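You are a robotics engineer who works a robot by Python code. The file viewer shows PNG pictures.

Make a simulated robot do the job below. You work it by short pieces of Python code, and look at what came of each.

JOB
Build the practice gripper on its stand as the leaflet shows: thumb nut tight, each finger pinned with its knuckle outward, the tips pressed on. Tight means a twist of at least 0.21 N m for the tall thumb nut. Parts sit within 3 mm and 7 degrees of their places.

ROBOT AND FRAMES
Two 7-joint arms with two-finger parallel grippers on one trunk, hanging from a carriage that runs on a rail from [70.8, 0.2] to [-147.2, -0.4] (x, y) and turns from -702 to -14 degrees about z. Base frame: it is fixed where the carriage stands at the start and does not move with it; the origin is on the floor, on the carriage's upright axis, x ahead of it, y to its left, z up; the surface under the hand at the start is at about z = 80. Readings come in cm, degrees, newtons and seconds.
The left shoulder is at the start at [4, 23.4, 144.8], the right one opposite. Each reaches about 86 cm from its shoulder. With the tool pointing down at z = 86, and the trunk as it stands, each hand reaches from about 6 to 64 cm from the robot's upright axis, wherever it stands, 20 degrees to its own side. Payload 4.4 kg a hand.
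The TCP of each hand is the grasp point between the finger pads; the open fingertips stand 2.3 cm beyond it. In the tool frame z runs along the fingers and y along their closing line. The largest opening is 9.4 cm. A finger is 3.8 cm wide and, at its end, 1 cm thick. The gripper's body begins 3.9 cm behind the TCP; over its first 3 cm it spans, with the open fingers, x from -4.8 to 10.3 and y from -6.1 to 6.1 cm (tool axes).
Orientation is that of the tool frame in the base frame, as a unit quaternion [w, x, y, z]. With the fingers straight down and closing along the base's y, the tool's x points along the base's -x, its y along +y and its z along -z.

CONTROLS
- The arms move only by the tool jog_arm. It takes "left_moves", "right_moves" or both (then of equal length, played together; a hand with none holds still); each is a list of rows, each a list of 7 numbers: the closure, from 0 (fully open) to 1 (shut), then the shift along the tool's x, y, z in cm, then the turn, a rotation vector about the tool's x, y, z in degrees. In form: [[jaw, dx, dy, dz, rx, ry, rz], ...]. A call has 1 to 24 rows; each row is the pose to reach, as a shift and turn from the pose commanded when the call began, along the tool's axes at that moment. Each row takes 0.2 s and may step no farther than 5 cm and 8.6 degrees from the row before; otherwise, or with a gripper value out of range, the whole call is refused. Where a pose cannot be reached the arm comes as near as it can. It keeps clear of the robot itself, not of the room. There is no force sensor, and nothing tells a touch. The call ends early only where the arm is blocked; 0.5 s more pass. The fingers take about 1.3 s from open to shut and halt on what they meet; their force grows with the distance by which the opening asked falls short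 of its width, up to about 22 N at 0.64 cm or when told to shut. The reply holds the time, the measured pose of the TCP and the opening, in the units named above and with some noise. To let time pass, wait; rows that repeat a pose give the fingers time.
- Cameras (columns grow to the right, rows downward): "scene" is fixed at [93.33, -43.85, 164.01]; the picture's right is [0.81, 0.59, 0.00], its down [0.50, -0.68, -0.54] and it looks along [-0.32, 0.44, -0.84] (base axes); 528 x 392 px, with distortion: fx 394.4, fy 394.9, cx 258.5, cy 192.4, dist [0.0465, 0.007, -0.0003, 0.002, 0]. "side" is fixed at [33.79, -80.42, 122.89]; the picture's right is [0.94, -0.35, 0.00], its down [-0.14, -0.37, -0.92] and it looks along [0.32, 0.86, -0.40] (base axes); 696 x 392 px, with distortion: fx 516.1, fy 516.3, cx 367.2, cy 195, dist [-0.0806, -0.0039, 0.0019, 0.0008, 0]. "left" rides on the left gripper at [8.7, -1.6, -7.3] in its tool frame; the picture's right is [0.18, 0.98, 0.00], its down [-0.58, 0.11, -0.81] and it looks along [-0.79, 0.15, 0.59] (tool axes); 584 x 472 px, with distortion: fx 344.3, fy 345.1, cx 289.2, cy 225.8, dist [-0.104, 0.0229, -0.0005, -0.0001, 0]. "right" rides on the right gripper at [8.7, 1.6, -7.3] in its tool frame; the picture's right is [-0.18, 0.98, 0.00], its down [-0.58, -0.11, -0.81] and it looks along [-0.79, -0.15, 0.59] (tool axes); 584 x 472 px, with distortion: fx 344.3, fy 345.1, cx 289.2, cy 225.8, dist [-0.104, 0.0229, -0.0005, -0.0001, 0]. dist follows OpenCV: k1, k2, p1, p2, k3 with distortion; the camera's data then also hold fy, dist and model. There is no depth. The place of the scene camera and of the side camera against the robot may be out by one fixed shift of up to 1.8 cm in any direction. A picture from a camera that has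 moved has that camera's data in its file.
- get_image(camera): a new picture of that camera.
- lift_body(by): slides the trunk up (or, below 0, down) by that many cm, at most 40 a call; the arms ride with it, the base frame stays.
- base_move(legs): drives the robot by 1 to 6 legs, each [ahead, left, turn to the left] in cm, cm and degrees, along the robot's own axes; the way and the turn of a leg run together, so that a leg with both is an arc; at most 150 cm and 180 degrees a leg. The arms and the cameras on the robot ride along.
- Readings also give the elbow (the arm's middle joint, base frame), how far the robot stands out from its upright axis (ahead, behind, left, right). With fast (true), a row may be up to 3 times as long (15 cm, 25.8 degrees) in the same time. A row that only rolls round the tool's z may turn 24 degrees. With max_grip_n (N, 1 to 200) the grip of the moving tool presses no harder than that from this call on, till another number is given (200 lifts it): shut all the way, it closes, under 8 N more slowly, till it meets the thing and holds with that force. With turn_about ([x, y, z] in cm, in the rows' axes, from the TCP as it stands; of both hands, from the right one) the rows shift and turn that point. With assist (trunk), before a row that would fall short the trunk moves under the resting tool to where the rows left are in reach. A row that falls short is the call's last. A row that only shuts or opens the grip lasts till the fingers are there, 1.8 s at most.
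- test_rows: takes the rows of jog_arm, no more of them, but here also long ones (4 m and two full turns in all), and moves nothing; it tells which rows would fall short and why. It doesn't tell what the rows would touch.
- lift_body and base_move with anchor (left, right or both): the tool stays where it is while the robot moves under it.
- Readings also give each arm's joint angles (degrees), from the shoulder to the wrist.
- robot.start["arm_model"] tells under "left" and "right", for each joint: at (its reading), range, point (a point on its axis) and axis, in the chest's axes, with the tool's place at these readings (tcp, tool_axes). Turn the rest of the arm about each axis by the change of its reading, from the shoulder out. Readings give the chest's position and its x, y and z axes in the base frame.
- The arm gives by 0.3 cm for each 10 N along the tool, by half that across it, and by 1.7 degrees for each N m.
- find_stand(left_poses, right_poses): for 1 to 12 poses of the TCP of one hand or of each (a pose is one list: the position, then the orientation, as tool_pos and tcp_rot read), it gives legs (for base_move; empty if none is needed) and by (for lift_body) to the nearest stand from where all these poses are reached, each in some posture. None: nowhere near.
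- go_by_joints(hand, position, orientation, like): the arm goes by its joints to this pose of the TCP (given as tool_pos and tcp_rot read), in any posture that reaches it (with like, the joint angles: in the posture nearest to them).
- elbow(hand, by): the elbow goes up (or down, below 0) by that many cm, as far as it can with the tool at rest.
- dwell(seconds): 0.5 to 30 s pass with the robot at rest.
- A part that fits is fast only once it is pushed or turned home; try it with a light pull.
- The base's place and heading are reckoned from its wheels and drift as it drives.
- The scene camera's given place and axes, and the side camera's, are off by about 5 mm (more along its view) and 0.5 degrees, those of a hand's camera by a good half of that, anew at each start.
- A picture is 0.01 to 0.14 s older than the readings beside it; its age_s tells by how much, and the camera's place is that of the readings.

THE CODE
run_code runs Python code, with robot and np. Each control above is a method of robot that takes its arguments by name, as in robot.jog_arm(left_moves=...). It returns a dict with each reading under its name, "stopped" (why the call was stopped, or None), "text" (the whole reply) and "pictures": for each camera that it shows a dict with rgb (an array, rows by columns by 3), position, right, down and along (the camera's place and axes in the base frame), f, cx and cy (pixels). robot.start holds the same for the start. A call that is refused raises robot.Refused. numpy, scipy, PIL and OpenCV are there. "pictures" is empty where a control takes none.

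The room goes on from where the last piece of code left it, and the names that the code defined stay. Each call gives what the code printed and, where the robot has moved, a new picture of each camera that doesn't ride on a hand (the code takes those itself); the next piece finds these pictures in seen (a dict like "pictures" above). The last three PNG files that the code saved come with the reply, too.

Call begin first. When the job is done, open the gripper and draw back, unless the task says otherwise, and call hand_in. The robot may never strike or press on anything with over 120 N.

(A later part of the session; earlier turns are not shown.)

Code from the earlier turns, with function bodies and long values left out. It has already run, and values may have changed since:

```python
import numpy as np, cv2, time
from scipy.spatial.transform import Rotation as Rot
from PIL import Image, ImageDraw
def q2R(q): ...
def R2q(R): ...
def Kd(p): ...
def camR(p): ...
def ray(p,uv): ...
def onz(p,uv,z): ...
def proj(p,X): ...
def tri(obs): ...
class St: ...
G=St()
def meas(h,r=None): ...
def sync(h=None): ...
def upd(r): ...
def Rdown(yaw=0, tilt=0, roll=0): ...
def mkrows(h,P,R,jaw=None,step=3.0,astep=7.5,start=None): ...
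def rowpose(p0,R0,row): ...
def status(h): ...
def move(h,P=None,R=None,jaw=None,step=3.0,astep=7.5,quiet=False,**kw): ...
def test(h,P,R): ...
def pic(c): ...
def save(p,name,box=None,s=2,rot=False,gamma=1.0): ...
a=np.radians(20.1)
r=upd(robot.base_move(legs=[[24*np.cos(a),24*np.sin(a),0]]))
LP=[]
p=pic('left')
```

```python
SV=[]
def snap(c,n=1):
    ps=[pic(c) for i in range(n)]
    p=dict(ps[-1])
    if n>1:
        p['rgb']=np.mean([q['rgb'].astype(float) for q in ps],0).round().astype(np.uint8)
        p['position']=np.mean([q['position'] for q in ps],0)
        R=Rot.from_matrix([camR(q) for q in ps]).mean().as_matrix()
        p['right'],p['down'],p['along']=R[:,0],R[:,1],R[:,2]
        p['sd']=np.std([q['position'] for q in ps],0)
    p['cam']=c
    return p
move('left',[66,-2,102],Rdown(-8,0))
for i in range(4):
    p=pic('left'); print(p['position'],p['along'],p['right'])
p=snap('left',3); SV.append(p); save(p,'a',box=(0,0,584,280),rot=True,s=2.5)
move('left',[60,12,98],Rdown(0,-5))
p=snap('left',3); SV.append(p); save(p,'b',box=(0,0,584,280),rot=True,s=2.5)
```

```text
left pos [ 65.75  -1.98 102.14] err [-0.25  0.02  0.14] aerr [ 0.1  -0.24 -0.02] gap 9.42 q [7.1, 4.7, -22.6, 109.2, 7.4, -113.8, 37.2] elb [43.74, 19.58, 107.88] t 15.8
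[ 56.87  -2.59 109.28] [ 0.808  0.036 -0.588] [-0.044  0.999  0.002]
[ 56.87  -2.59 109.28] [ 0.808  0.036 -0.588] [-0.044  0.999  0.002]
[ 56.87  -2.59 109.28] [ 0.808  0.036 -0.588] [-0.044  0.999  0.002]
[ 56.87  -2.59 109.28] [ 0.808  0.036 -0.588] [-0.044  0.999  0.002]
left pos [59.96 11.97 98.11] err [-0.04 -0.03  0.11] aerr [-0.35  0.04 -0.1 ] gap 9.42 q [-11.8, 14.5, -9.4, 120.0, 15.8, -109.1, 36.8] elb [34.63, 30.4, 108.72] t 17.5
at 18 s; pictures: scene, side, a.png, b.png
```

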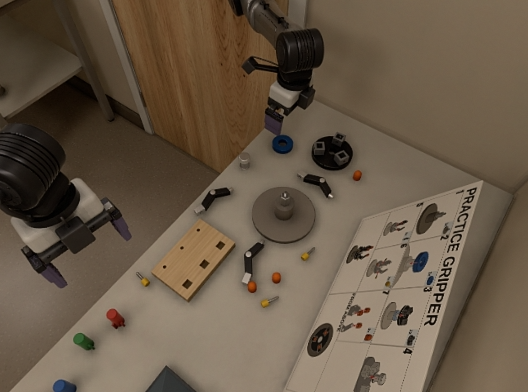

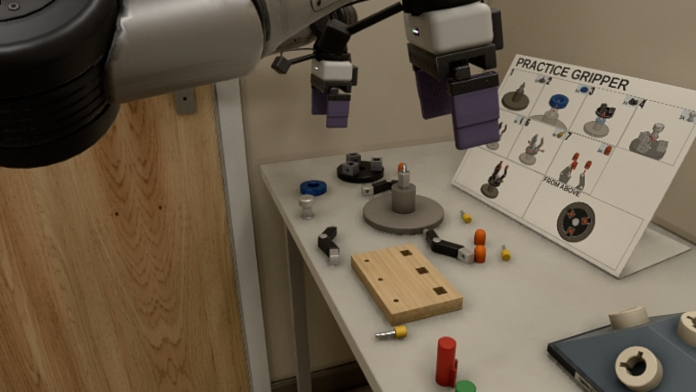

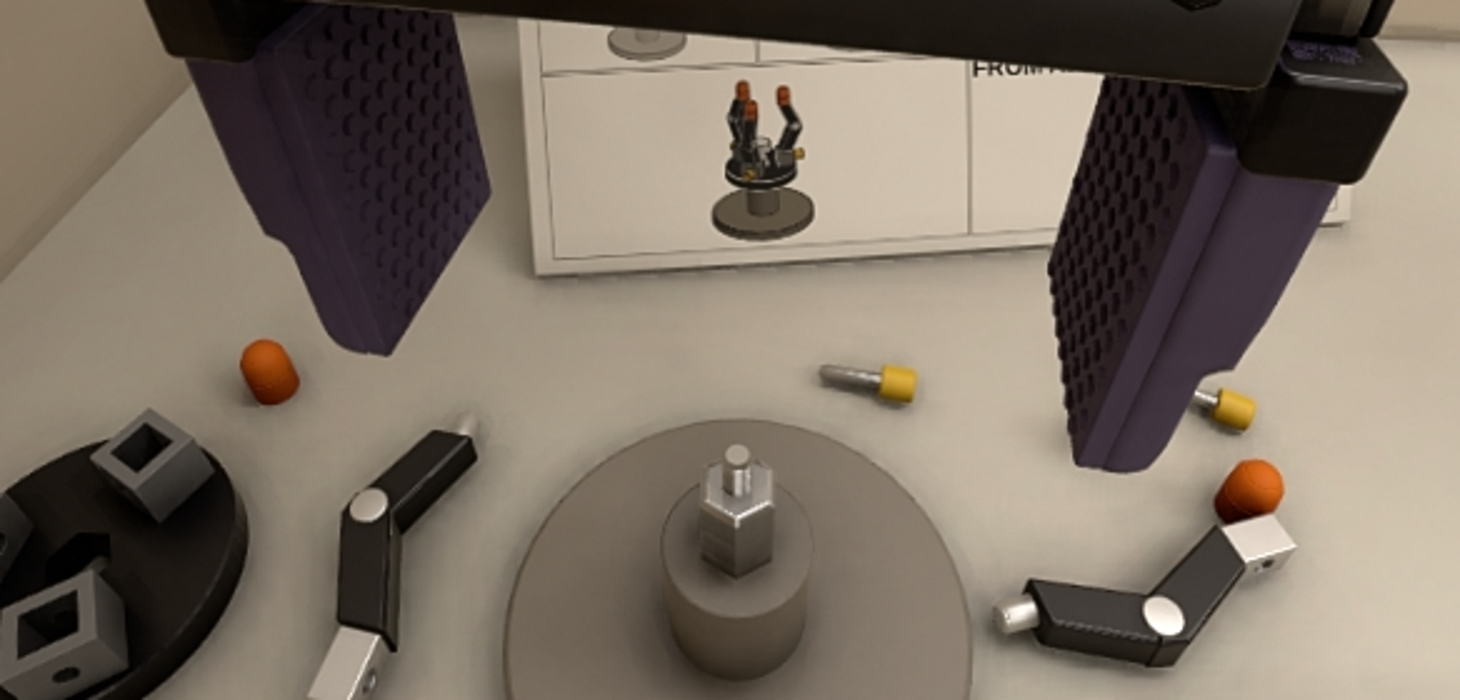

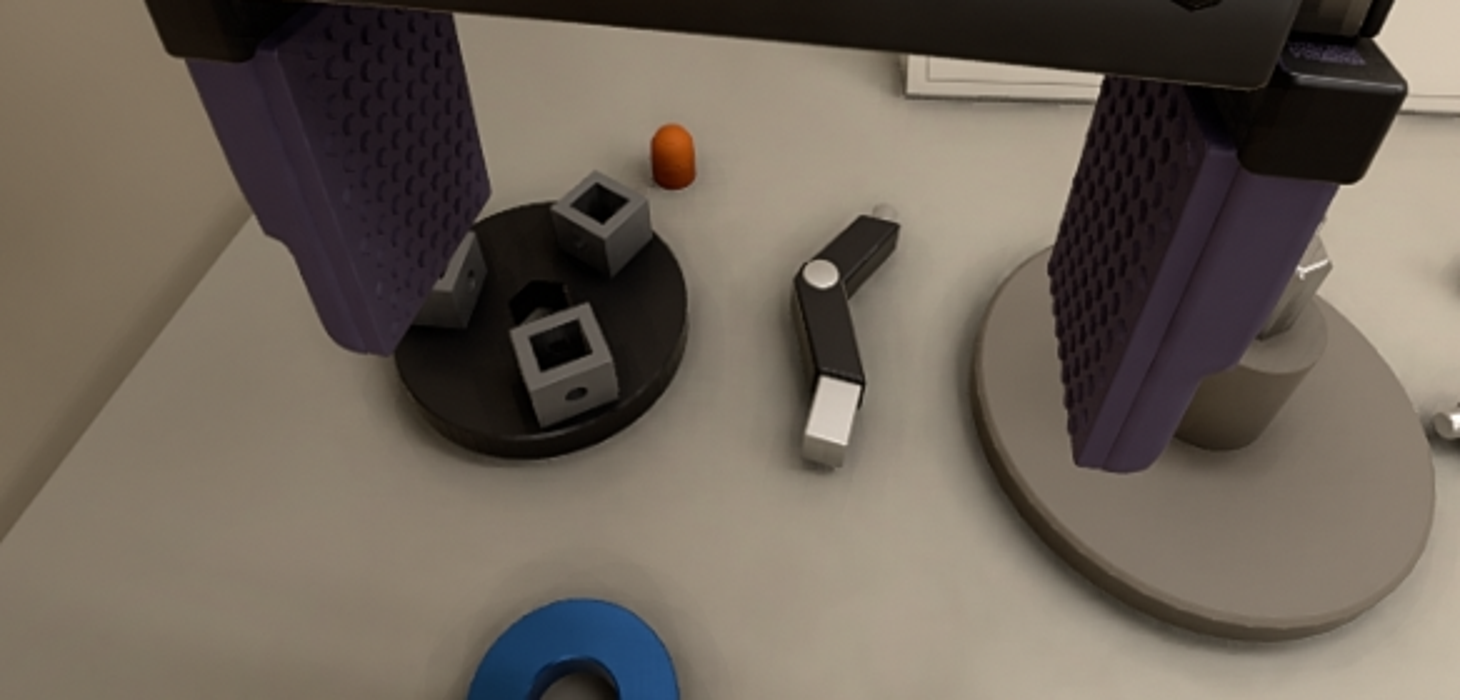

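```python
SV[0]['tcp']=None
SV[1]['tcp']=meas('left')
move('left',[66,6,99],Rdown(-25,0))
L=[]
for i in range(8):
    r=upd(robot.dwell(seconds=0.5)); p=pic('left'); P,R=meas('left')
    print(P, r['left_tcp_rot'], r['left_joint angles'], R.T@(p['position']-P), Rot.from_matrix(R.T@camR(p)).as_rotvec(degrees=True), r['robot x, y, heading'], r['chest position'])
p=snap('left',3); p['tcp']=meas('left'); SV.append(p); save(p,'a',box=(0,0,584,280),rot=True,s=2.5)
```

```text
left pos [65.83  5.83 99.03] err [-0.17 -0.17  0.03] aerr [0.27 0.17 0.04] gap 9.42 q [1.8, 16.9, -20.9, 111.8, 17.1, -106.8, 21.5] elb [43.5, 28.88, 109.0] t 18.8
[65.82  5.86 99.04] [-0.001, 0.215, 0.977, 0.001] [1.7, 16.9, -20.8, 111.8, 17.1, -106.7, 21.6] [ 8.676 -1.802 -7.152] [-44.761 -37.175  73.073] [24.2, -0.18, -20.6] [24.07, 0.07, 144.84]
[65.82  5.85 99.04] [-0.001, 0.215, 0.977, 0.001] [1.7, 16.9, -20.8, 111.8, 17.1, -106.7, 21.6] [ 8.689 -1.797 -7.152] [-44.762 -37.17   73.056] [24.2, -0.18, -20.6] [24.07, 0.07, 144.84]
[65.82  5.85 99.04] [-0.001, 0.215, 0.977, 0.001] [1.7, 16.9, -20.8, 111.8, 17.1, -106.7, 21.6] [ 8.68  -1.792 -7.152] [-44.764 -37.176  73.057] [24.2, -0.18, -20.6] [24.07, 0.07, 144.84]
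[65.83  5.85 99.04] [-0.001, 0.215, 0.977, 0.001] [1.7, 16.9, -20.8, 111.8, 17.1, -106.7, 21.6] [ 8.689 -1.797 -7.152] [-44.769 -37.175  73.055] [24.2, -0.18, -20.6] [24.07, 0.07, 144.84]
[65.83  5.85 99.04] [-0.001, 0.215, 0.977, 0.001] [1.7, 16.9, -20.8, 111.8, 17.1, -106.7, 21.6] [ 8.689 -1.797 -7.152] [-44.767 -37.174  73.055] [24.2, -0.18, -20.6] [24.07, 0.07, 144.84]
[65.83  5.85 99.04] [-0.001, 0.215, 0.977, 0.001] [1.7, 16.9, -20.8, 111.8, 17.1, -106.7, 21.6] [ 8.689 -1.797 -7.152] [-44.767 -37.174  73.055] [24.2, -0.18, -20.6] [24.07, 0.07, 144.84]
[65.83  5.85 99.04] [-0.001, 0.215, 0.977, 0.001] [1.7, 16.9, -20.8, 111.8, 17.1, -106.7, 21.6] [ 8.689 -1.797 -7.152] [-44.766 -37.176  73.056] [24.2, -0.18, -20.6] [24.07, 0.07, 144.84]
[65.83  5.85 99.04] [-0.001, 0.215, 0.977, 0.001] [1.7, 16.9, -20.8, 111.8, 17.1, -106.7, 21.6] [ 8.689 -1.797 -7.152] [-44.769 -37.175  73.055] [24.2, -0.18, -20.6] [24.07, 0.07, 144.84]
at 23 s; pictures: scene, side, a.png
```

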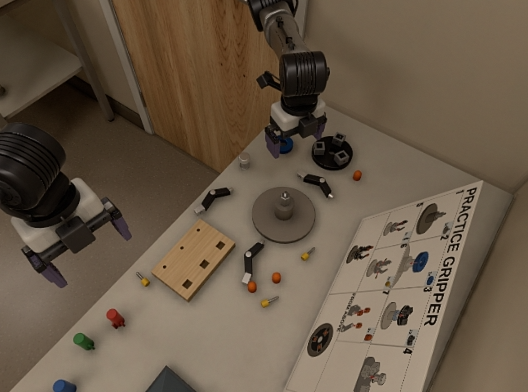

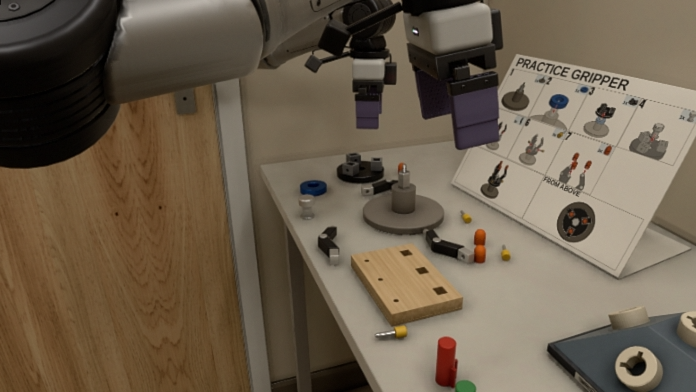

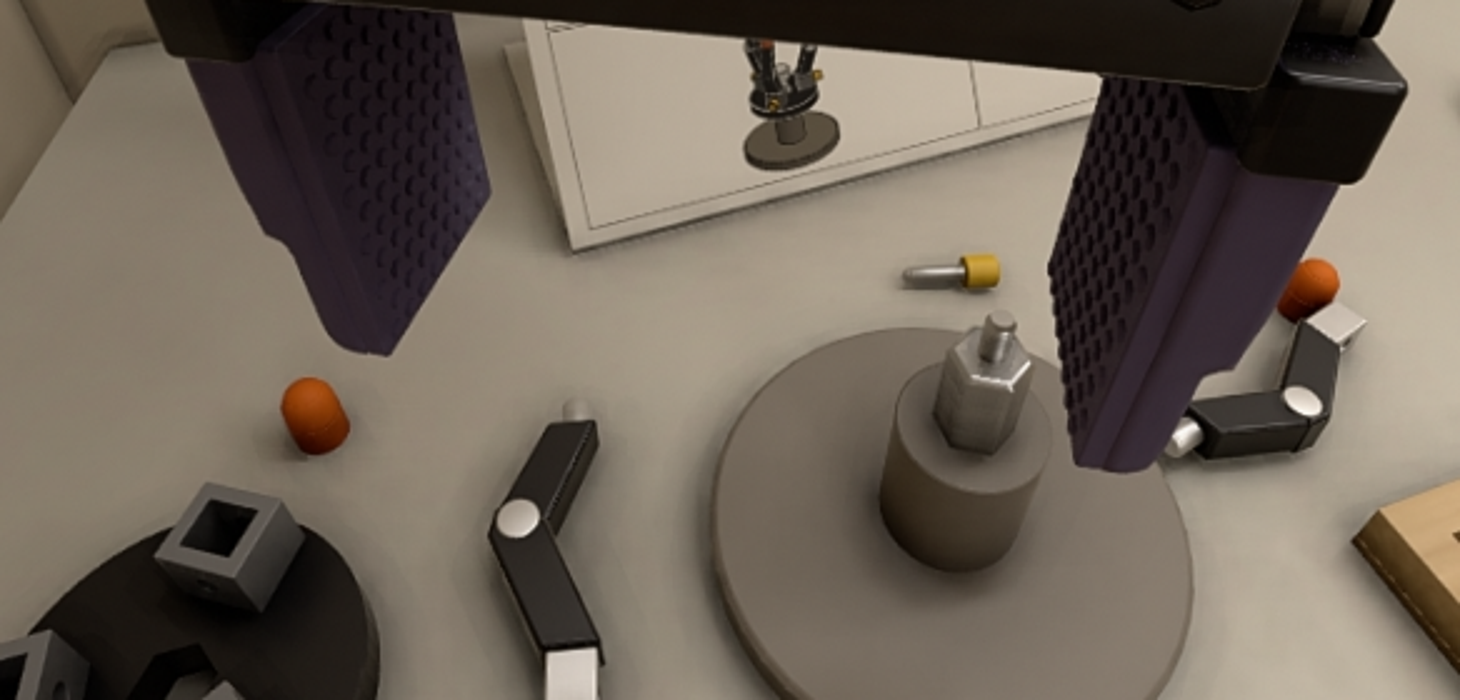

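```python
move('left',[66,2,101],Rdown(-15,0))
a=np.radians(20.4)
r=upd(robot.base_move(legs=[[10*np.cos(a),10*np.sin(a),0]])); print(r['text']); sync()
_snap=snap
def snap(c,n=2):
    p=_snap(c,n); p['tcp']=meas(c); p['cmd']=G.cmd[c]; p['q']=G.last[c+'_joint angles']; p['gap']=G.last[c+'_finger_gap']; return p
OLD=SV; SV=[]
def top(p,name,s=2.5): save(p,name,box=(0,0,584,280),rot=True,s=s)
move('left',[68,-2,100],Rdown(-10,-8))
p=snap('left'); SV.append(p); top(p,'a')
move('left',[70,2,100],Rdown(-50,-5))
p=snap('left'); SV.append(p); top(p,'b')
```

```text
left pos [ 65.7    1.9  101.19] err [-0.3  -0.1   0.19] aerr [0.13 0.1  0.07] gap 9.42 q [4.7, 10.4, -21.5, 111.5, 12.2, -111.8, 30.8] elb [43.25, 23.98, 108.14] t 23.7
clock: 25.1
left_tool_pos: [75.92, 1.82, 101.16]
left_tcp_rot: [-0.001, 0.131, 0.991, 0.001]
left_finger_gap: 9.42
left_joint angles: [4.7, 10.4, -21.5, 111.4, 12.2, -111.7, 30.7]
left_elbow: [53.56, 23.9, 108.17]
right_tool_pos: [67.87, -37.91, 110.15]
right_tcp_rot: [0.089, 0.088, 0.992, -0.009]
right_finger_gap: 9.41
right_joint angles: [25.5, 40.9, -38.7, 116.3, 43.0, -97.7, 36.4]
right_elbow: [35.71, -50.1, 119.52]
trunk travel left (down, up): [-58.5, 18.5]
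robot x, y, heading: [33.7, 0.03, -20.2]
stands out: [49.0, 9.4, 35.8, 54.7]
chest position: [34.12, 0.17, 144.8]
chest axes: [[0.9382, -0.3461, 0.0002], [0.3461, 0.9382, 0.0], [-0.0002, 0.0001, 1.0]]
left pos [67.84 -1.98 99.87] err [-0.16  0.02 -0.13] aerr [-0.03 -0.17 -0.12] gap 9.42 q [2.7, 9.6, -32.0, 113.0, 16.3, -115.4, 48.0] elb [51.68, 23.58, 107.6] t 26.2
left pos [69.81  2.14 99.83] err [-0.19  0.14 -0.17] aerr [-0.12 -0.14 -0.  ] gap 9.42 q [8.6, 23.8, -41.1, 115.6, 25.9, -109.4, 18.7] elb [57.49, 30.26, 110.26] t 27.8
at 28 s; pictures: scene, side, a.png, b.png
```

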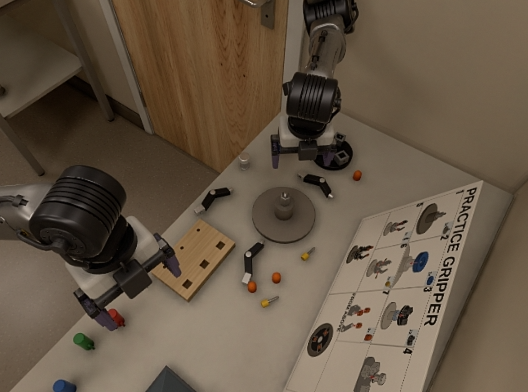

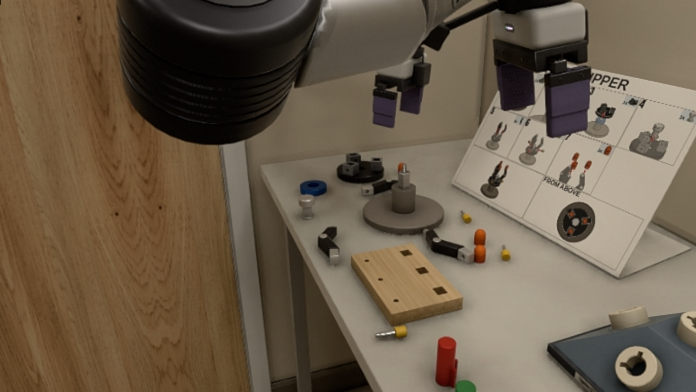

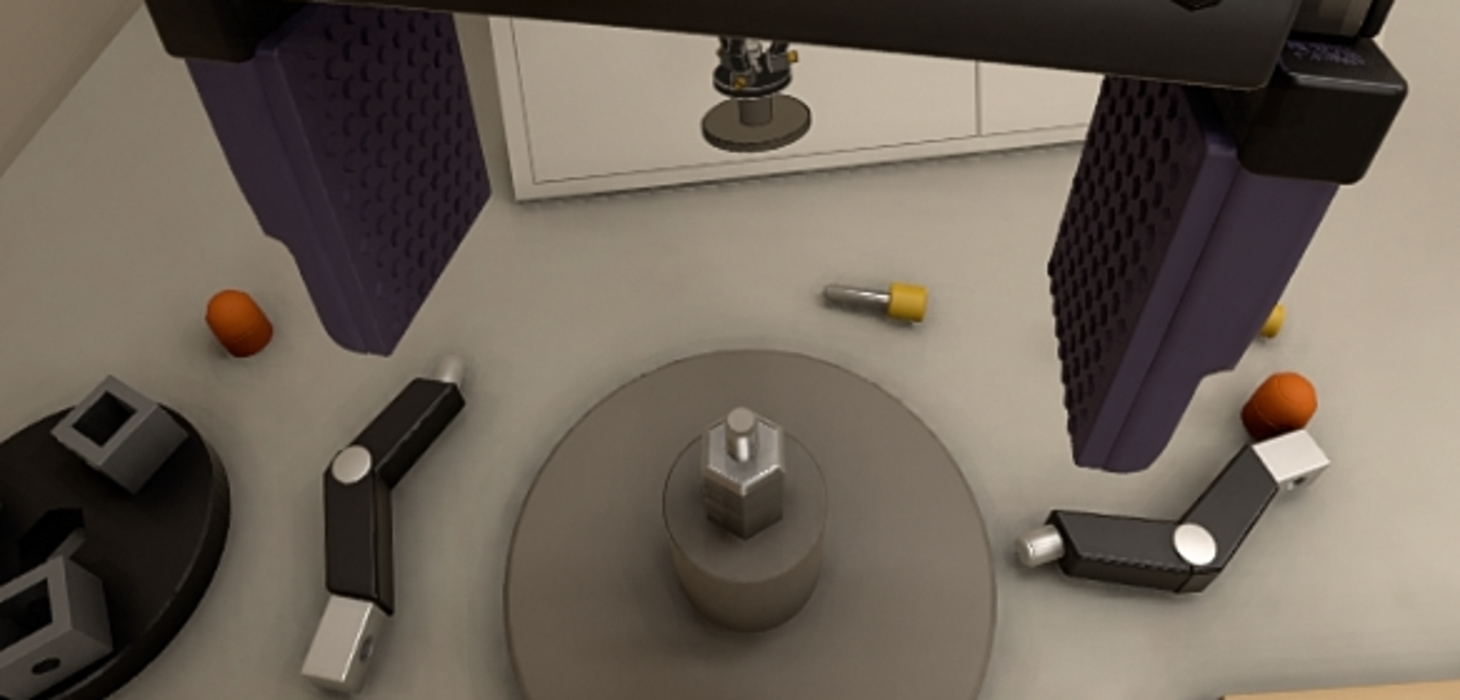

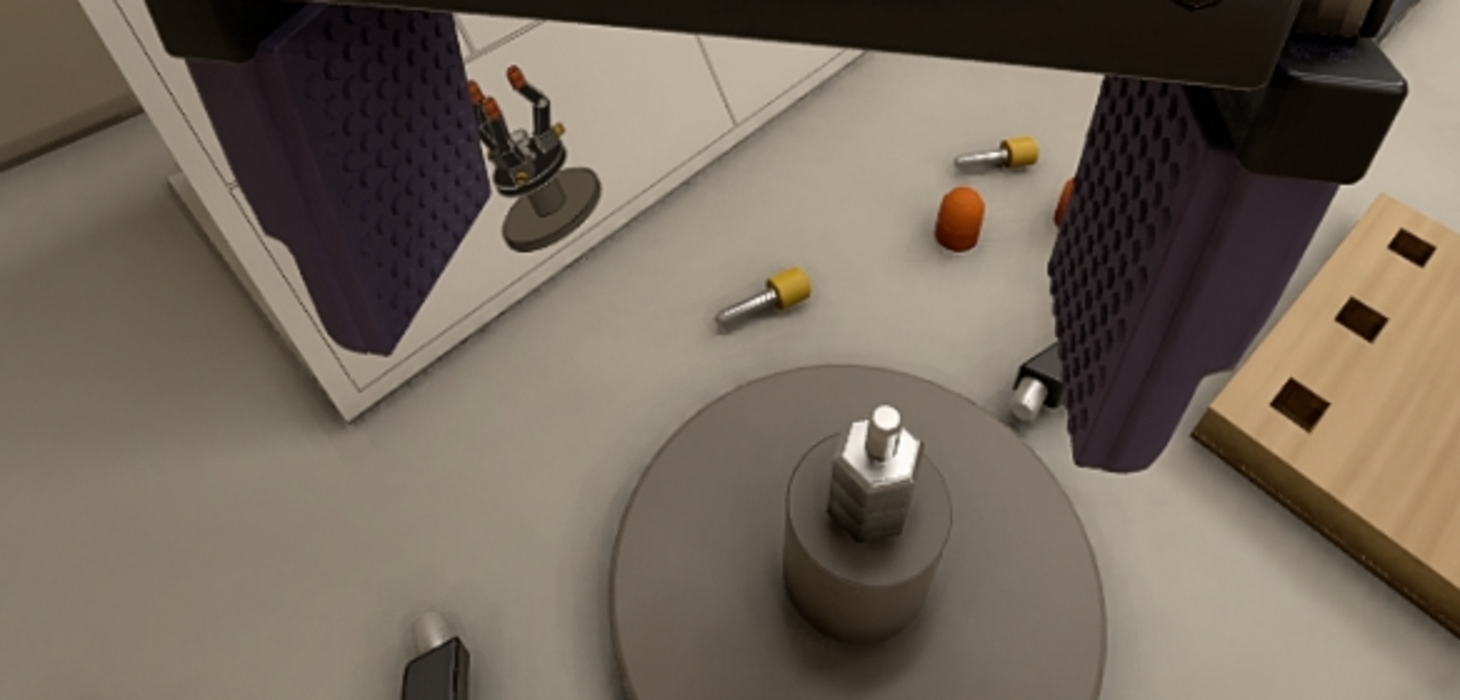

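```python
move('left',[72,-6,100],Rdown(30,0))
p=snap('left'); SV.append(p); top(p,'a')
move('left',[72,-4,100],Rdown(75,0))
p=snap('left'); SV.append(p); top(p,'b')
move('left',[68,2,98],Rdown(130,0))
p=snap('left'); SV.append(p); top(p,'c')
```

```text
left pos [71.86 -5.9  99.82] err [-0.14  0.1  -0.18] aerr [ 0.14 -0.08  0.38] gap 9.42 q [3.2, -1.8, -25.2, 106.7, -0.5, -110.2, 75.6] elb [49.47, 16.44, 107.41] t 30.4
left pos [71.9 -4.  99.8] err [-0.1 -0.  -0.2] aerr [-0.02 -0.16  0.05] gap 9.42 q [-1.9, -10.2, -14.9, 109.1, -11.2, -109.4, 106.4] elb [44.91, 13.23, 108.26] t 32.1
left pos [67.74  2.09 97.8 ] err [-0.26  0.09 -0.2 ] aerr [ 0.01 -0.26  0.2 ] gap 9.42 q [-12.9, -10.8, -9.0, 117.1, -12.9, -105.2, 153.6] elb [38.29, 15.6, 108.16] t 34.0
at 34 s; pictures: scene, side, a.png, b.png, c.png
```

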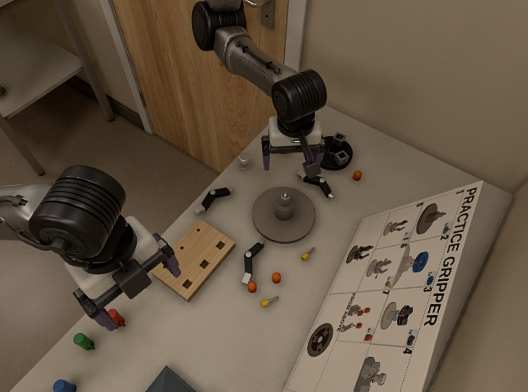

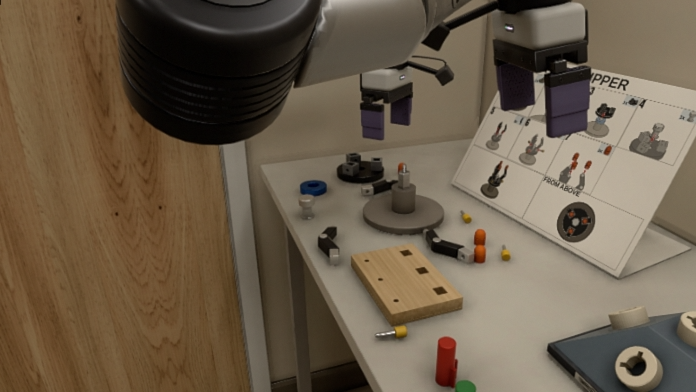

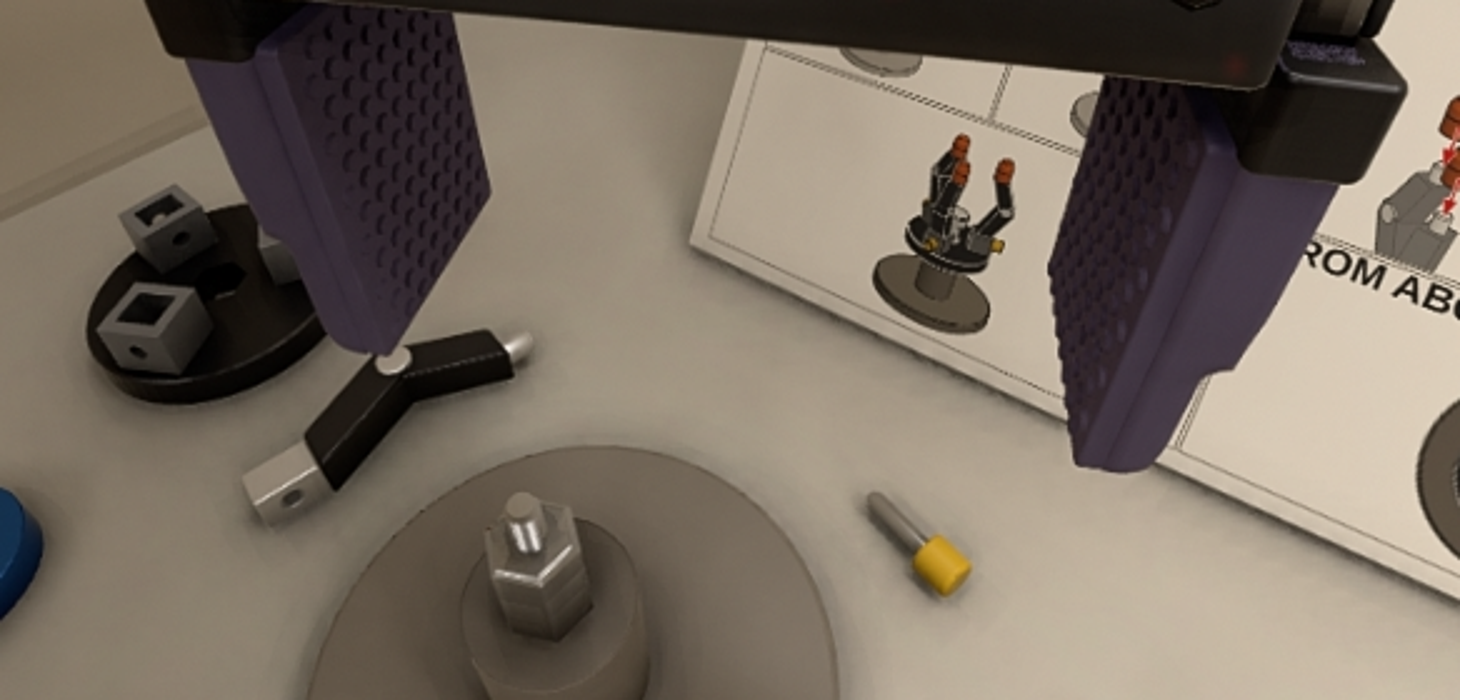

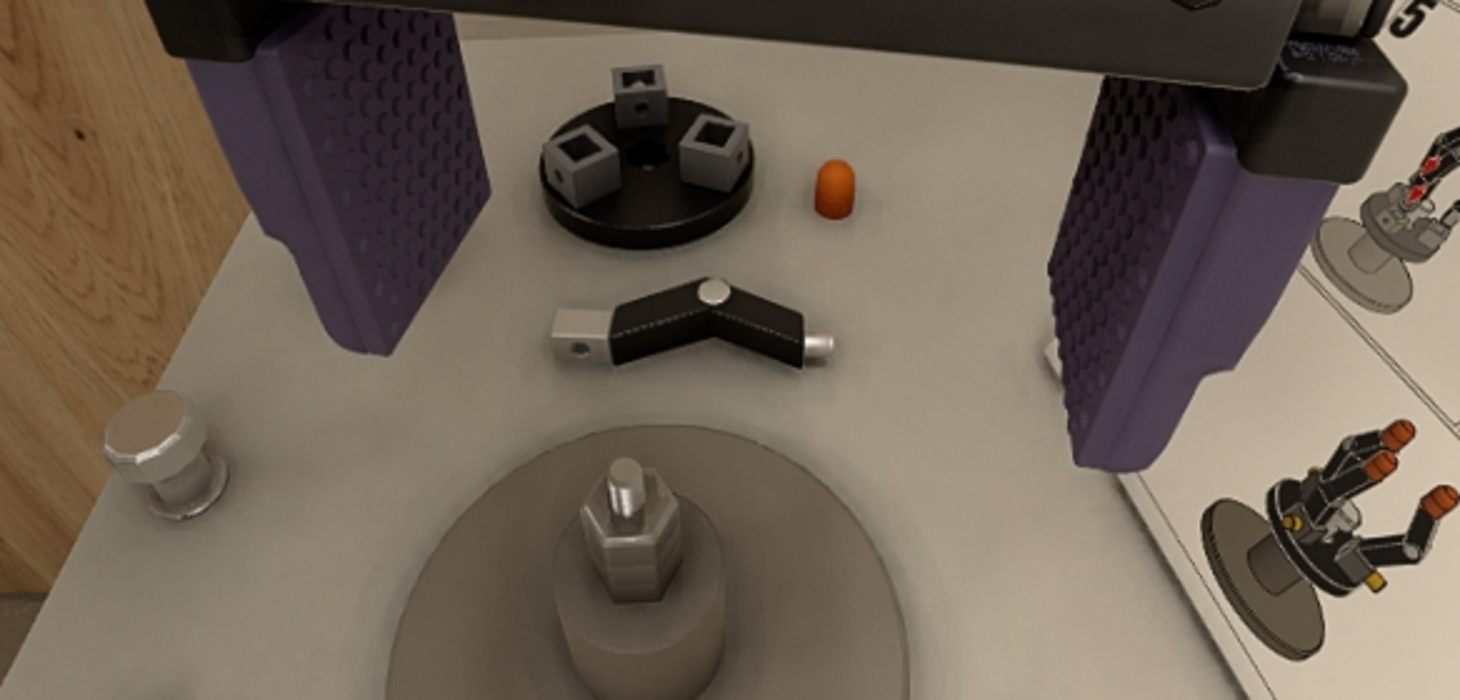

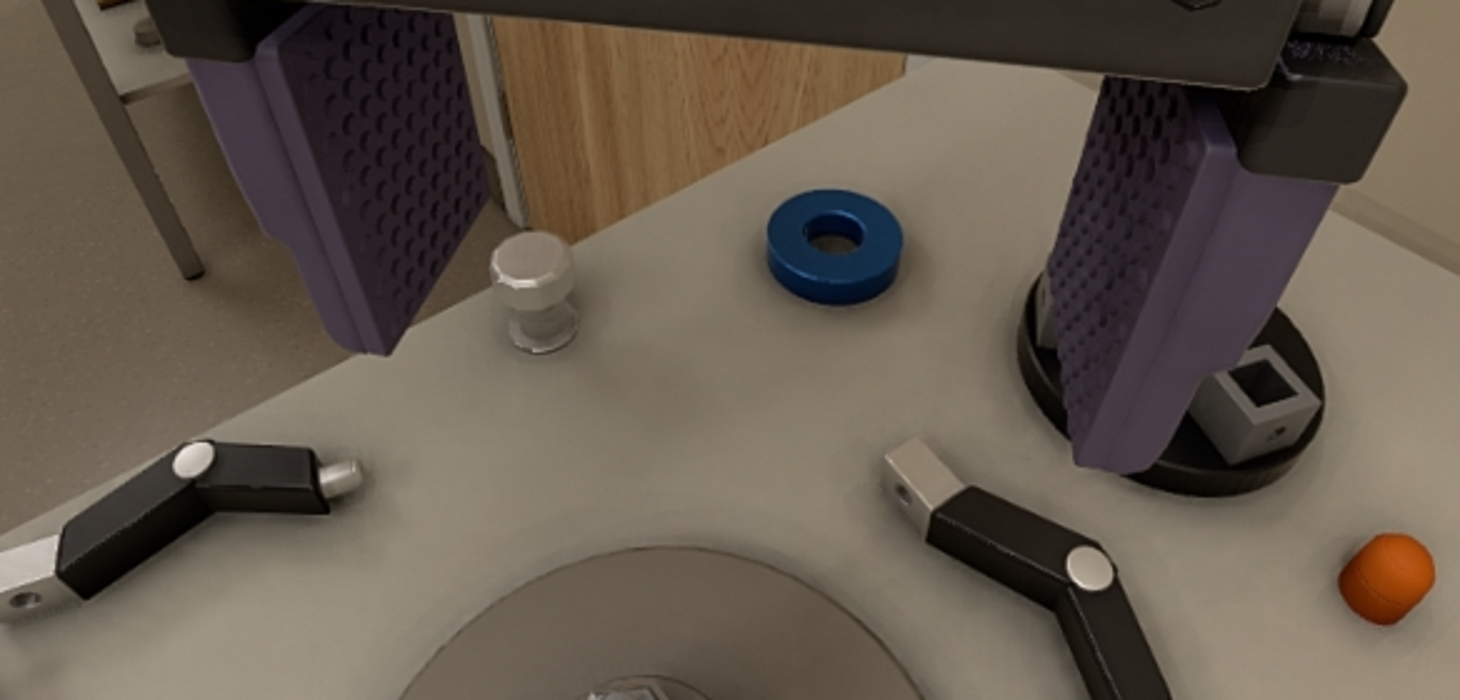

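```python
move('right',[60,-48,110],Rdown(-10,10))
move('left',[66,-14,99],Rdown(120,0))
p=snap('left'); SV.append(p); top(p,'a')
move('left',[62,-22,99],Rdown(55,0))
p=snap('left'); SV.append(p); top(p,'b')
move('left',[62,-18,98],Rdown(-15,-5))
p=snap('left'); SV.append(p); top(p,'c')
```

```text
right pos [ 59.95 -47.96 109.98] err [-0.05  0.04 -0.02] aerr [-0.06 -0.25 -0.14] gap 9.41 q [12.5, 59.6, -28.0, 118.8, 52.9, -84.5, 28.5] elb [25.72, -55.35, 125.74] t 35.5
left pos [ 65.78 -13.87  98.8 ] err [-0.22  0.13 -0.2 ] aerr [ 0.2  -0.11 -0.16] gap 9.42 q [1.9, -10.0, -33.8, 100.2, -7.7, -107.3, 172.2] elb [46.51, 11.5, 108.25] t 37.1
left pos [ 61.97 -21.94  98.94] err [-0.03  0.06 -0.06] aerr [ 0.31 -0.1   0.03] gap 9.42 q [15.1, -8.4, -53.9, 89.1, 7.4, -104.9, 131.2] elb [54.01, 9.56, 109.91] t 39.4
left pos [ 61.87 -17.85  97.86] err [-0.13  0.15 -0.14] aerr [-0.09 -0.13  0.17] gap 9.42 q [25.8, 4.0, -68.2, 93.7, 30.5, -100.3, 76.4] elb [62.0, 14.23, 111.27] t 42.0
at 42 s; pictures: scene, side, a.png, b.png, c.png
```

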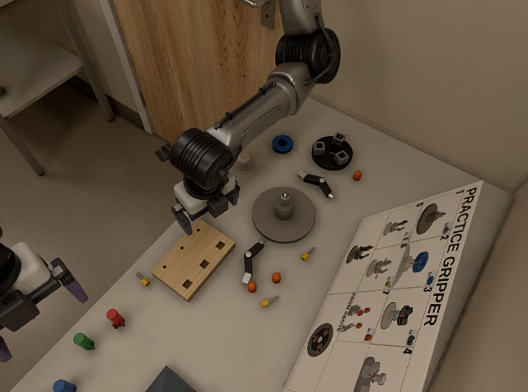

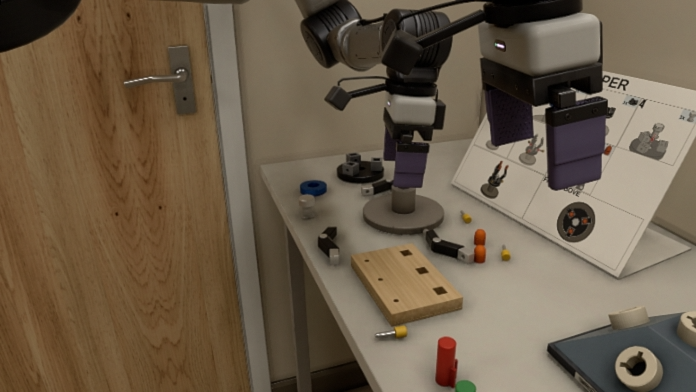

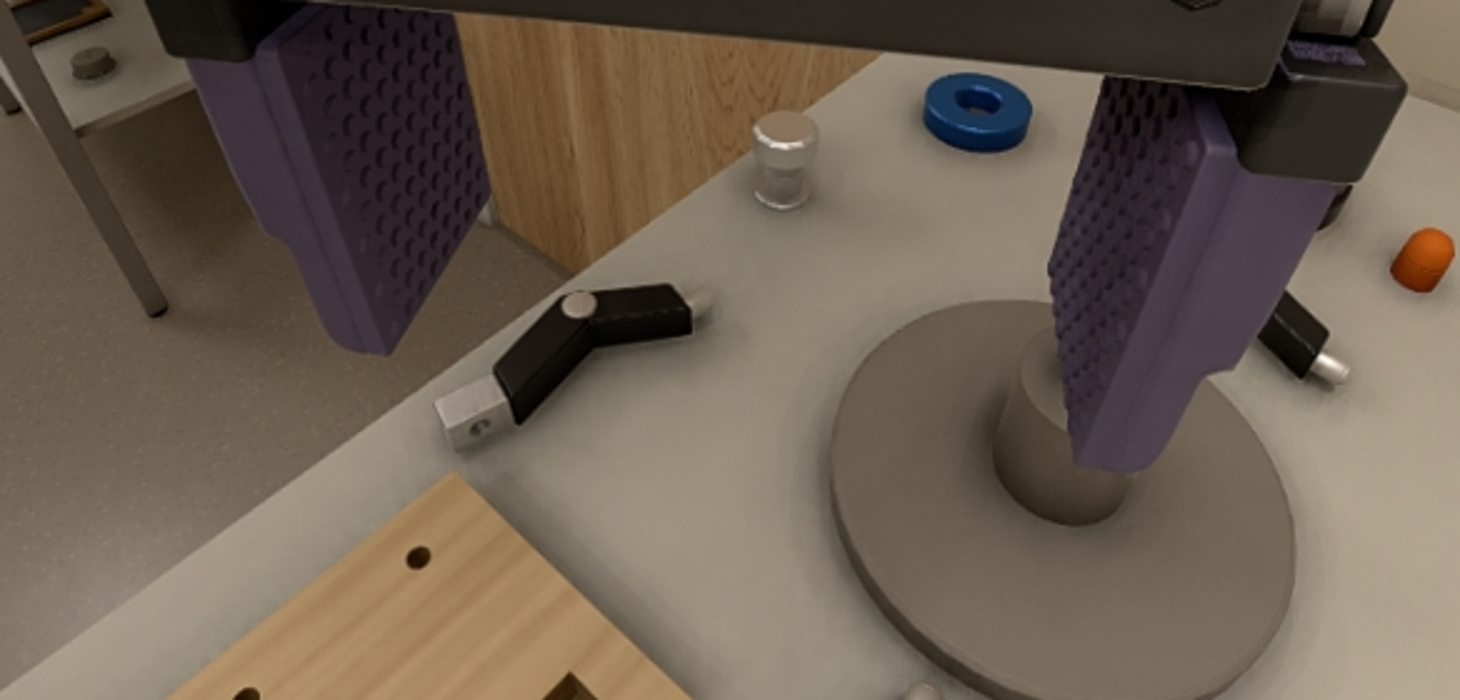

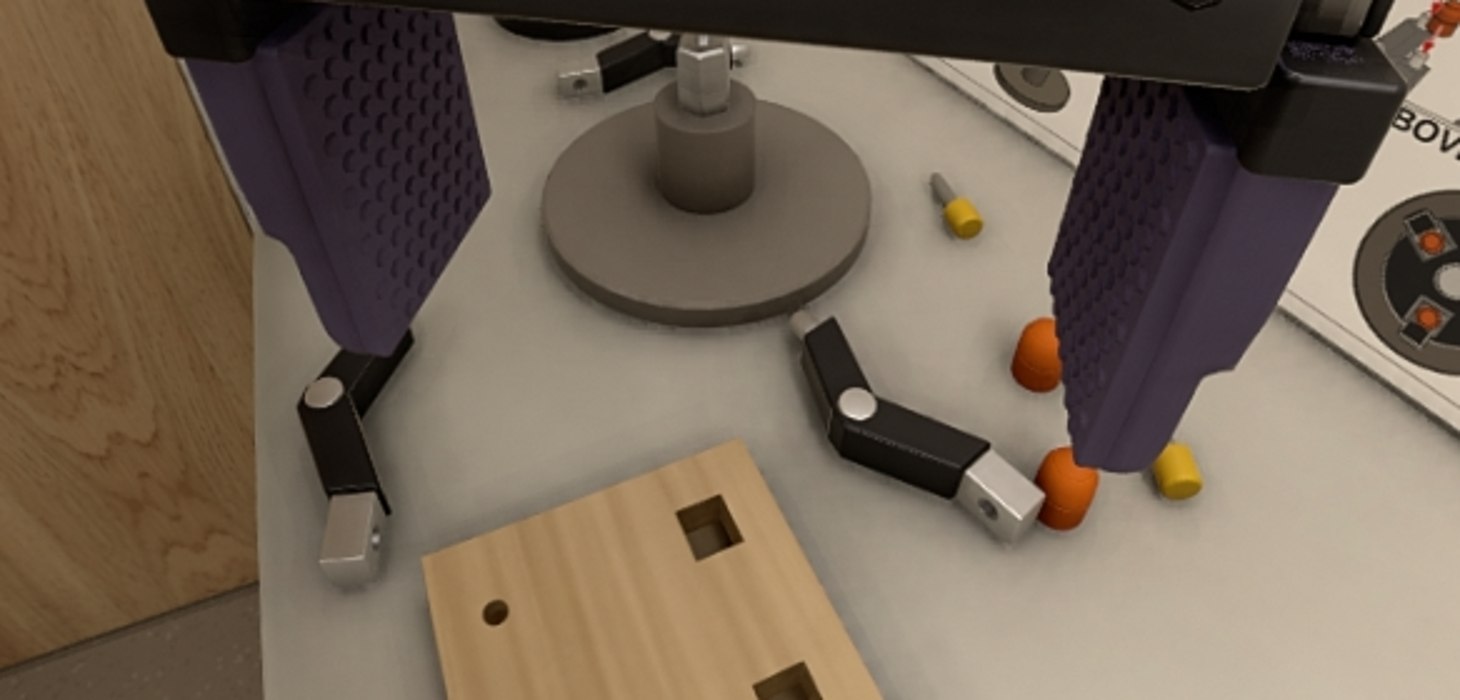

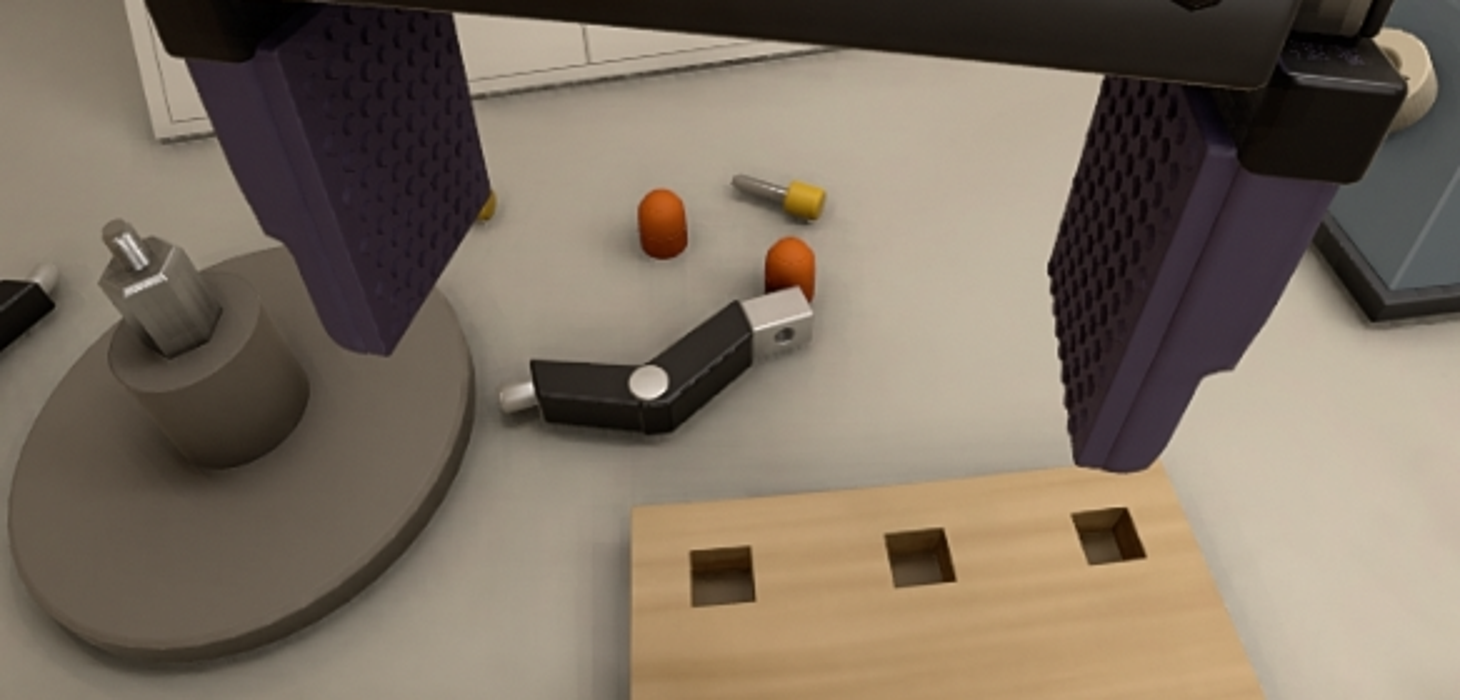

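```python
from scipy.optimize import least_squares
from scipy import ndimage as ndi
def T(x,y,s=2.5): return (584-x/s-0.5,280-y/s-0.5)
def blob(p,uv,rad=12,bright=True):
    g=p['rgb'].astype(float).mean(2); S=6
    patch=cv2.getRectSubPix(g.astype(np.float32),(2*rad+1,2*rad+1),tuple(map(float,uv)))
    big=cv2.resize(patch,None,fx=S,fy=S,interpolation=cv2.INTER_CUBIC)
    c=big.shape[0]//2; vin=np.median(big[c-6:c+7,c-6:c+7])
    vout=np.percentile(big,15 if bright else 70); th=(vin+vout)/2
    m=(big>th) if bright else (big<th)
    m=ndi.binary_opening(m,iterations=9)
    lab,n=ndi.label(m); mm=lab==lab[c,c]
    cy,cx=ndi.center_of_mass(mm)
    return (uv[0]+((cx+.5)/S-.5-rad),uv[1]+((cy+.5)/S-.5-rad)), mm.sum()/S/S
OB=[(0,'K1',351,464),(0,'K3',1194,544),(0,'post',740,420),(1,'post',885,417),(1,'s1',1300,404),(1,'s2',1361,319),(1,'s3',1411,247),
(2,'post',522,506),(3,'K1',713,291),(3,'post',624,470),(4,'K1',1089,567),(4,'K2',193,459),(5,'K2',578,305),(5,'r1',418,557),
(6,'K2',323,392),(6,'K3',856,404),(6,'r1',495,612),(6,'s1',709,527),(7,'K3',648,382),(7,'post',116,229),(7,'s1',722,575),(7,'s2',920,557),(7,'s3',1108,535)]
OBS=[]
for i,k,x,y in OB:
    uv=T(x,y)
    if k[0] in 'Kr':
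        u2,a=blob(SV[i],uv,bright=k[0]=='K')
        print(i,k,np.array(u2)-uv,round(a))
        if np.linalg.norm(np.array(u2)-uv)<1.0: uv=u2
    OBS.append((SV[i],k,uv))
for p in SV:
    P,R=p['tcp']; print(R.T@(p['position']-P), Rot.from_matrix(R.T@camR(p)).as_rotvec(degrees=True), p['cmd'][1].T@(p['position']-p['cmd'][0]))
for k in sorted(set(o[1] for o in OBS)): print(k,tri([(p,uv) for p,kk,uv in OBS if kk==k]))
```

```text
0 K1 [2.729 2.741] 299
0 K3 [-0.504 -0.266] 206
3 K1 [-0.649  5.277] 320
4 K1 [-0.238 -0.819] 257
4 K2 [-0.048 -0.234] 170
5 K2 [-0.377  4.403] 276
5 r1 [-0.181 -0.461] 64
6 K2 [3.399 2.968] 291
6 K3 [-0.632 -0.075] 151
6 r1 [-0.31  -0.424] 81
7 K3 [-0.352 -0.282] 169
[ 8.763 -1.777 -7.375] [-44.783 -36.916  73.049] [ 8.931 -1.769 -7.197]
[ 8.536 -1.702 -7.289] [-44.553 -37.067  73.052] [ 8.772 -1.761 -7.072]
[ 8.77  -1.654 -7.264] [-44.603 -37.163  73.112] [ 8.848 -1.566 -7.06 ]
[ 8.825 -1.613 -7.349] [-44.641 -37.135  72.964] [ 8.853 -1.502 -7.15 ]
[ 8.943 -1.505 -7.27 ] [-44.767 -36.903  73.077] [ 8.682 -1.37  -7.1  ]
[ 8.914 -1.602 -7.322] [-44.611 -37.095  73.147] [ 8.71  -1.426 -7.11 ]
[ 8.805 -1.72  -7.201] [-44.59  -36.932  73.098] [ 8.811 -1.677 -7.09 ]
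[ 8.735 -1.776 -7.306] [-44.535 -37.058  73.178] [ 8.901 -1.681 -7.131]
K1 (array([72.118, 11.131, 81.753]), [0.098, 0.039, 0.111])
K2 (array([52.748, -7.76 , 81.91 ]), [0.056, 0.05, 0.045])
K3 (array([ 69.367, -15.538,  81.771]), [0.018, 0.061, 0.06])
post (array([69.535, -1.941, 90.032]), [0.055, 0.075, 0.085, 0.063, 0.059])
r1 (array([ 56.621, -17.465,  81.689]), [0.043, 0.043])
s1 (array([ 63.04 , -17.517,  81.779]), [0.039, 0.081, 0.056])
s2 (array([ 63.003, -22.989,  81.796]), [0.021, 0.021])
s3 (array([ 63.019, -28.456,  81.826]), [0.03, 0.03])
at 42 s; pictures: none, as the robot has not moved
```

```python
OBS=[]
for i,k,x,y in OB:
    uv=T(x,y); uv=(uv[0]-0.3,uv[1]-0.3)
    if k[0] in 'Kr':
        u2,a=blob(SV[i],uv,bright=k[0]=='K')
        if np.linalg.norm(np.array(u2)-uv)<1.0: uv=u2
    OBS.append((SV[i],k,uv))
Rtc={'left':Rot.from_rotvec([-44.63,-37.05,73.08],degrees=True).as_matrix()}; ttc={'left':np.array([8.78,-1.67,-7.28])}
def campose(p,src):
    if src=='cam': return np.array(p['position']),camR(p)
    P,R=p[src]; return P+R@ttc[p['cam']], R@Rtc[p['cam']]
def withpose(p,o,R):
    q=dict(p); q['position']=o; q['right'],q['down'],q['along']=R[:,0],R[:,1],R[:,2]; return q
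def corr(p,x,src='cam'):
    o,R=campose(p,src); return withpose(p,o+R@x[:3],R@Rot.from_rotvec(x[3:6],degrees=True).as_matrix())
keys=sorted(set(o[1] for o in OBS))
X0=np.concatenate([tri([(p,uv) for p,kk,uv in OBS if kk==k])[0] for k in keys])
for src in ['cam','tcp','cmd']:
    def f(x):
        r=[proj(corr(p,x,src),x[6+3*keys.index(k):9+3*keys.index(k)])[0]-uv for p,k,uv in OBS]
        return np.concatenate(r+[x[:3]/0.3*0.4,x[3:6]/0.3*0.4])
    s=least_squares(f,np.r_[np.zeros(6),X0])
    print(src,s.x[:6],'rms',np.sqrt(np.mean(s.fun[:-6]**2)))
    print(dict(zip(keys,s.x[6:].reshape(-1,3))))
```

```text
cam [-0.043  0.301 -0.233 -0.127  0.098  0.098] rms 0.564121465721724
{'K1': array([72.088, 10.989, 82.362]), 'K2': array([52.751, -7.762, 82.376]), 'K3': array([ 69.417, -15.507,  82.196]), 'post': array([69.558, -1.967, 90.485]), 'r1': array([ 56.62 , -17.453,  82.18 ]), 's1': array([ 63.071, -17.511,  82.19 ]), 's2': array([ 63.048, -22.997,  82.177]), 's3': array([ 63.059, -28.459,  82.196])}
tcp [ 0.003  0.04   0.1   -0.152  0.2    0.07 ] rms 0.5093328136532316
{'K1': array([72.035, 11.094, 82.069]), 'K2': array([52.664, -7.5  , 81.957]), 'K3': array([ 69.398, -15.284,  81.938]), 'post': array([69.567, -1.808, 90.056]), 'r1': array([ 56.63 , -17.322,  82.012]), 's1': array([ 63.12 , -17.27 ,  81.835]), 's2': array([ 63.137, -22.757,  81.803]), 's3': array([ 63.158, -28.196,  81.836])}
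cmd [-0.018  0.073 -0.067 -0.156  0.15   0.017] rms 0.3689101298411562
{'K1': array([72.263, 11.312, 81.87 ]), 'K2': array([52.64 , -7.625, 81.957]), 'K3': array([ 69.514, -15.469,  81.959]), 'post': array([69.669, -1.913, 90.262]), 'r1': array([ 56.64 , -17.502,  81.926]), 's1': array([ 63.151, -17.487,  81.956]), 's2': array([ 63.152, -22.956,  81.985]), 's3': array([ 63.167, -28.427,  81.997])}
at 42 s; pictures: none, as the robot has not moved
```

```python
x=s.x[:6]
ttc['left']=ttc['left']+Rtc['left']@x[:3]; Rtc['left']=Rtc['left']@Rot.from_rotvec(x[3:6],degrees=True).as_matrix()
ttc['right']=np.array([8.68,1.55,-7.3]); _p=pic('right'); Rtc['right']=meas('right')[1].T@camR(_p); Rtc['right']=Rot.from_matrix(Rtc['right']).as_matrix()
def C(p):
    if p.get('cam') not in ('left','right'): return p
    if 'fix' in p: return withpose(p,*p['fix'])
    return withpose(p,*campose(p,'cmd'))
def fproj(p,X):
    Xc=(np.atleast_2d(X)-p['position'])@camR(p); z=np.maximum(Xc[:,2],1e-3); x=Xc[:,0]/z; y=Xc[:,1]/z
    k1,k2,p1,p2,k3=p['dist']; r2=x*x+y*y; f=1+k1*r2+k2*r2*r2
    xd=x*f+2*p1*x*y+p2*(r2+2*x*x); yd=y*f+p1*(r2+2*y*y)+2*p2*x*y
    return np.stack([p['f']*xd+p['cx'],p['fy']*yd+p['cy']],1)
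def ortho(p,c,z,half,ppc=40,gamma=1):
    # picture: up=+x, left=+y ; centre c
    hx,hy=(half,half) if np.isscalar(half) else half
    xs=c[0]+hx-(np.arange(int(2*hx*ppc))+.5)/ppc; ys=c[1]+hy-(np.arange(int(2*hy*ppc))+.5)/ppc
    XX,YY=np.meshgrid(xs,ys,indexing='ij'); uv=fproj(C(p),np.stack([XX.ravel(),YY.ravel(),np.full(XX.size,z)],1)).astype(np.float32)
    im=cv2.remap(p['rgb'],uv[:,0].reshape(XX.shape),uv[:,1].reshape(XX.shape),cv2.INTER_CUBIC)
    if gamma!=1: im=(255*(im/255.)**gamma).astype(np.uint8)
    return im
def grid(im,c,half,ppc,step=1,col=(0,255,255)):
    hx,hy=(half,half) if np.isscalar(half) else half
    im=im.copy()
    for x in np.arange(np.ceil((c[0]-hx)/step)*step,c[0]+hx,step):
        r=int((c[0]+hx-x)*ppc); cv2.putText(im,'%g'%x,(0,r),0,0.35,col)
        for y in np.arange(np.ceil((c[1]-hy)/step)*step,c[1]+hy,step):
            cc=int((c[1]+hy-y)*ppc); cv2.circle(im,(cc,r),1,col,-1)
            cv2.putText(im,'%g'%y,(cc-6,10),0,0.35,col)
    return im
def sheet(ims,name,cols=3):
    h=max(i.shape[0] for i in ims); w=max(i.shape[1] for i in ims); rows=(len(ims)+cols-1)//cols
    out=np.zeros((rows*h,min(cols,len(ims))*w,3),np.uint8)
    for k,i in enumerate(ims): out[(k//cols)*h:(k//cols)*h+i.shape[0],(k%cols)*w:(k%cols)*w+i.shape[1]]=i
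    Image.fromarray(out).save(name+'.png')
def UV(i,x,y): 
    u=T(x,y); return (C(SV[i]),(u[0]-0.3,u[1]-0.3))
print('ring top',tri([UV(4,834,233),UV(5,978,100)]))
print('nut top',tri([UV(4,530,257),UV(5,785,127),UV(3,149,420)]),'nut bottom',tri([UV(4,543,326),UV(5,782,187),UV(3,186,484)]))
print('hex vertex top',tri([UV(0,744,489),UV(3,583,510)]))
print('col top',tri([UV(0,745,503),UV(1,868,508),UV(7,186,329)]))
print('base top',tri([UV(6,706,200),UV(5,1060,500)]))
print('jig corner',tri([UV(6,740,438),UV(7,633,506),UV(1,1210,405)]),tri([UV(6,423,557),UV(5,456,472)]),tri([UV(7,1161,462),UV(1,1384,194)]))
print('jig bottom corner',onz(*UV(1,1191,436),80.2),onz(*UV(1,1191,436),80))
print('leaflet corner',tri([UV(0,517,201),UV(1,348,421),UV(2,691,244),UV(7,158,139)]))
print('socket top',tri([UV(0,100,417),UV(3,714,132),UV(4,1262,379)]),tri([UV(2,149,302),UV(3,575,146)]),tri([UV(2,157,207),UV(3,637,77)]))
print('table edge left',onz(*UV(3,470,40),80.2),onz(*UV(2,0,222),80.2),onz(*UV(4,1450,268),80.2))
sheet([grid(ortho(SV[i],(69.67,-1.91),89.1,2.5,90,0.8),(69.67,-1.91),2.5,90) for i in (0,1,2,3,7)],'a')
```

```text
ring top (array([57.009, 16.271, 80.995]), [0.043, 0.043])
nut top (array([52.895,  4.77 , 83.606]), [0.054, 0.064, 0.088]) nut bottom (array([52.869,  4.69 , 80.033]), [0.126, 0.078, 0.052])
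hex vertex top (array([68.622, -1.944, 88.749]), [0.055, 0.055])
col top (array([69.559, -1.888, 85.902]), [0.051, 0.034, 0.085])
base top (array([69.898, -1.646, 79.864]), [0.292, 0.292])
jig corner (array([ 65.313, -15.033,  81.965]), [0.036, 0.043, 0.01]) (array([ 55.005, -14.986,  81.788]), [0.017, 0.017]) (array([ 65.195, -30.945,  81.923]), [0.025, 0.025])
jig bottom corner [ 65.248 -14.833  80.2  ] [ 65.261 -14.991  80.   ]
leaflet corner (array([85.295,  8.282, 80.499]), [0.158, 0.068, 0.152, 0.086])
socket top (array([72.747, 19.757, 83.642]), [0.022, 0.021, 0.031]) (array([66.719, 16.681, 85.585]), [0.097, 0.097]) (array([69.135, 23.891, 84.336]), [0.073, 0.073])
table edge left [57.961 35.648 80.2  ] [63.689 35.686 80.2  ] [75.464 35.901 80.2  ]
at 42 s; pictures: a.png
```

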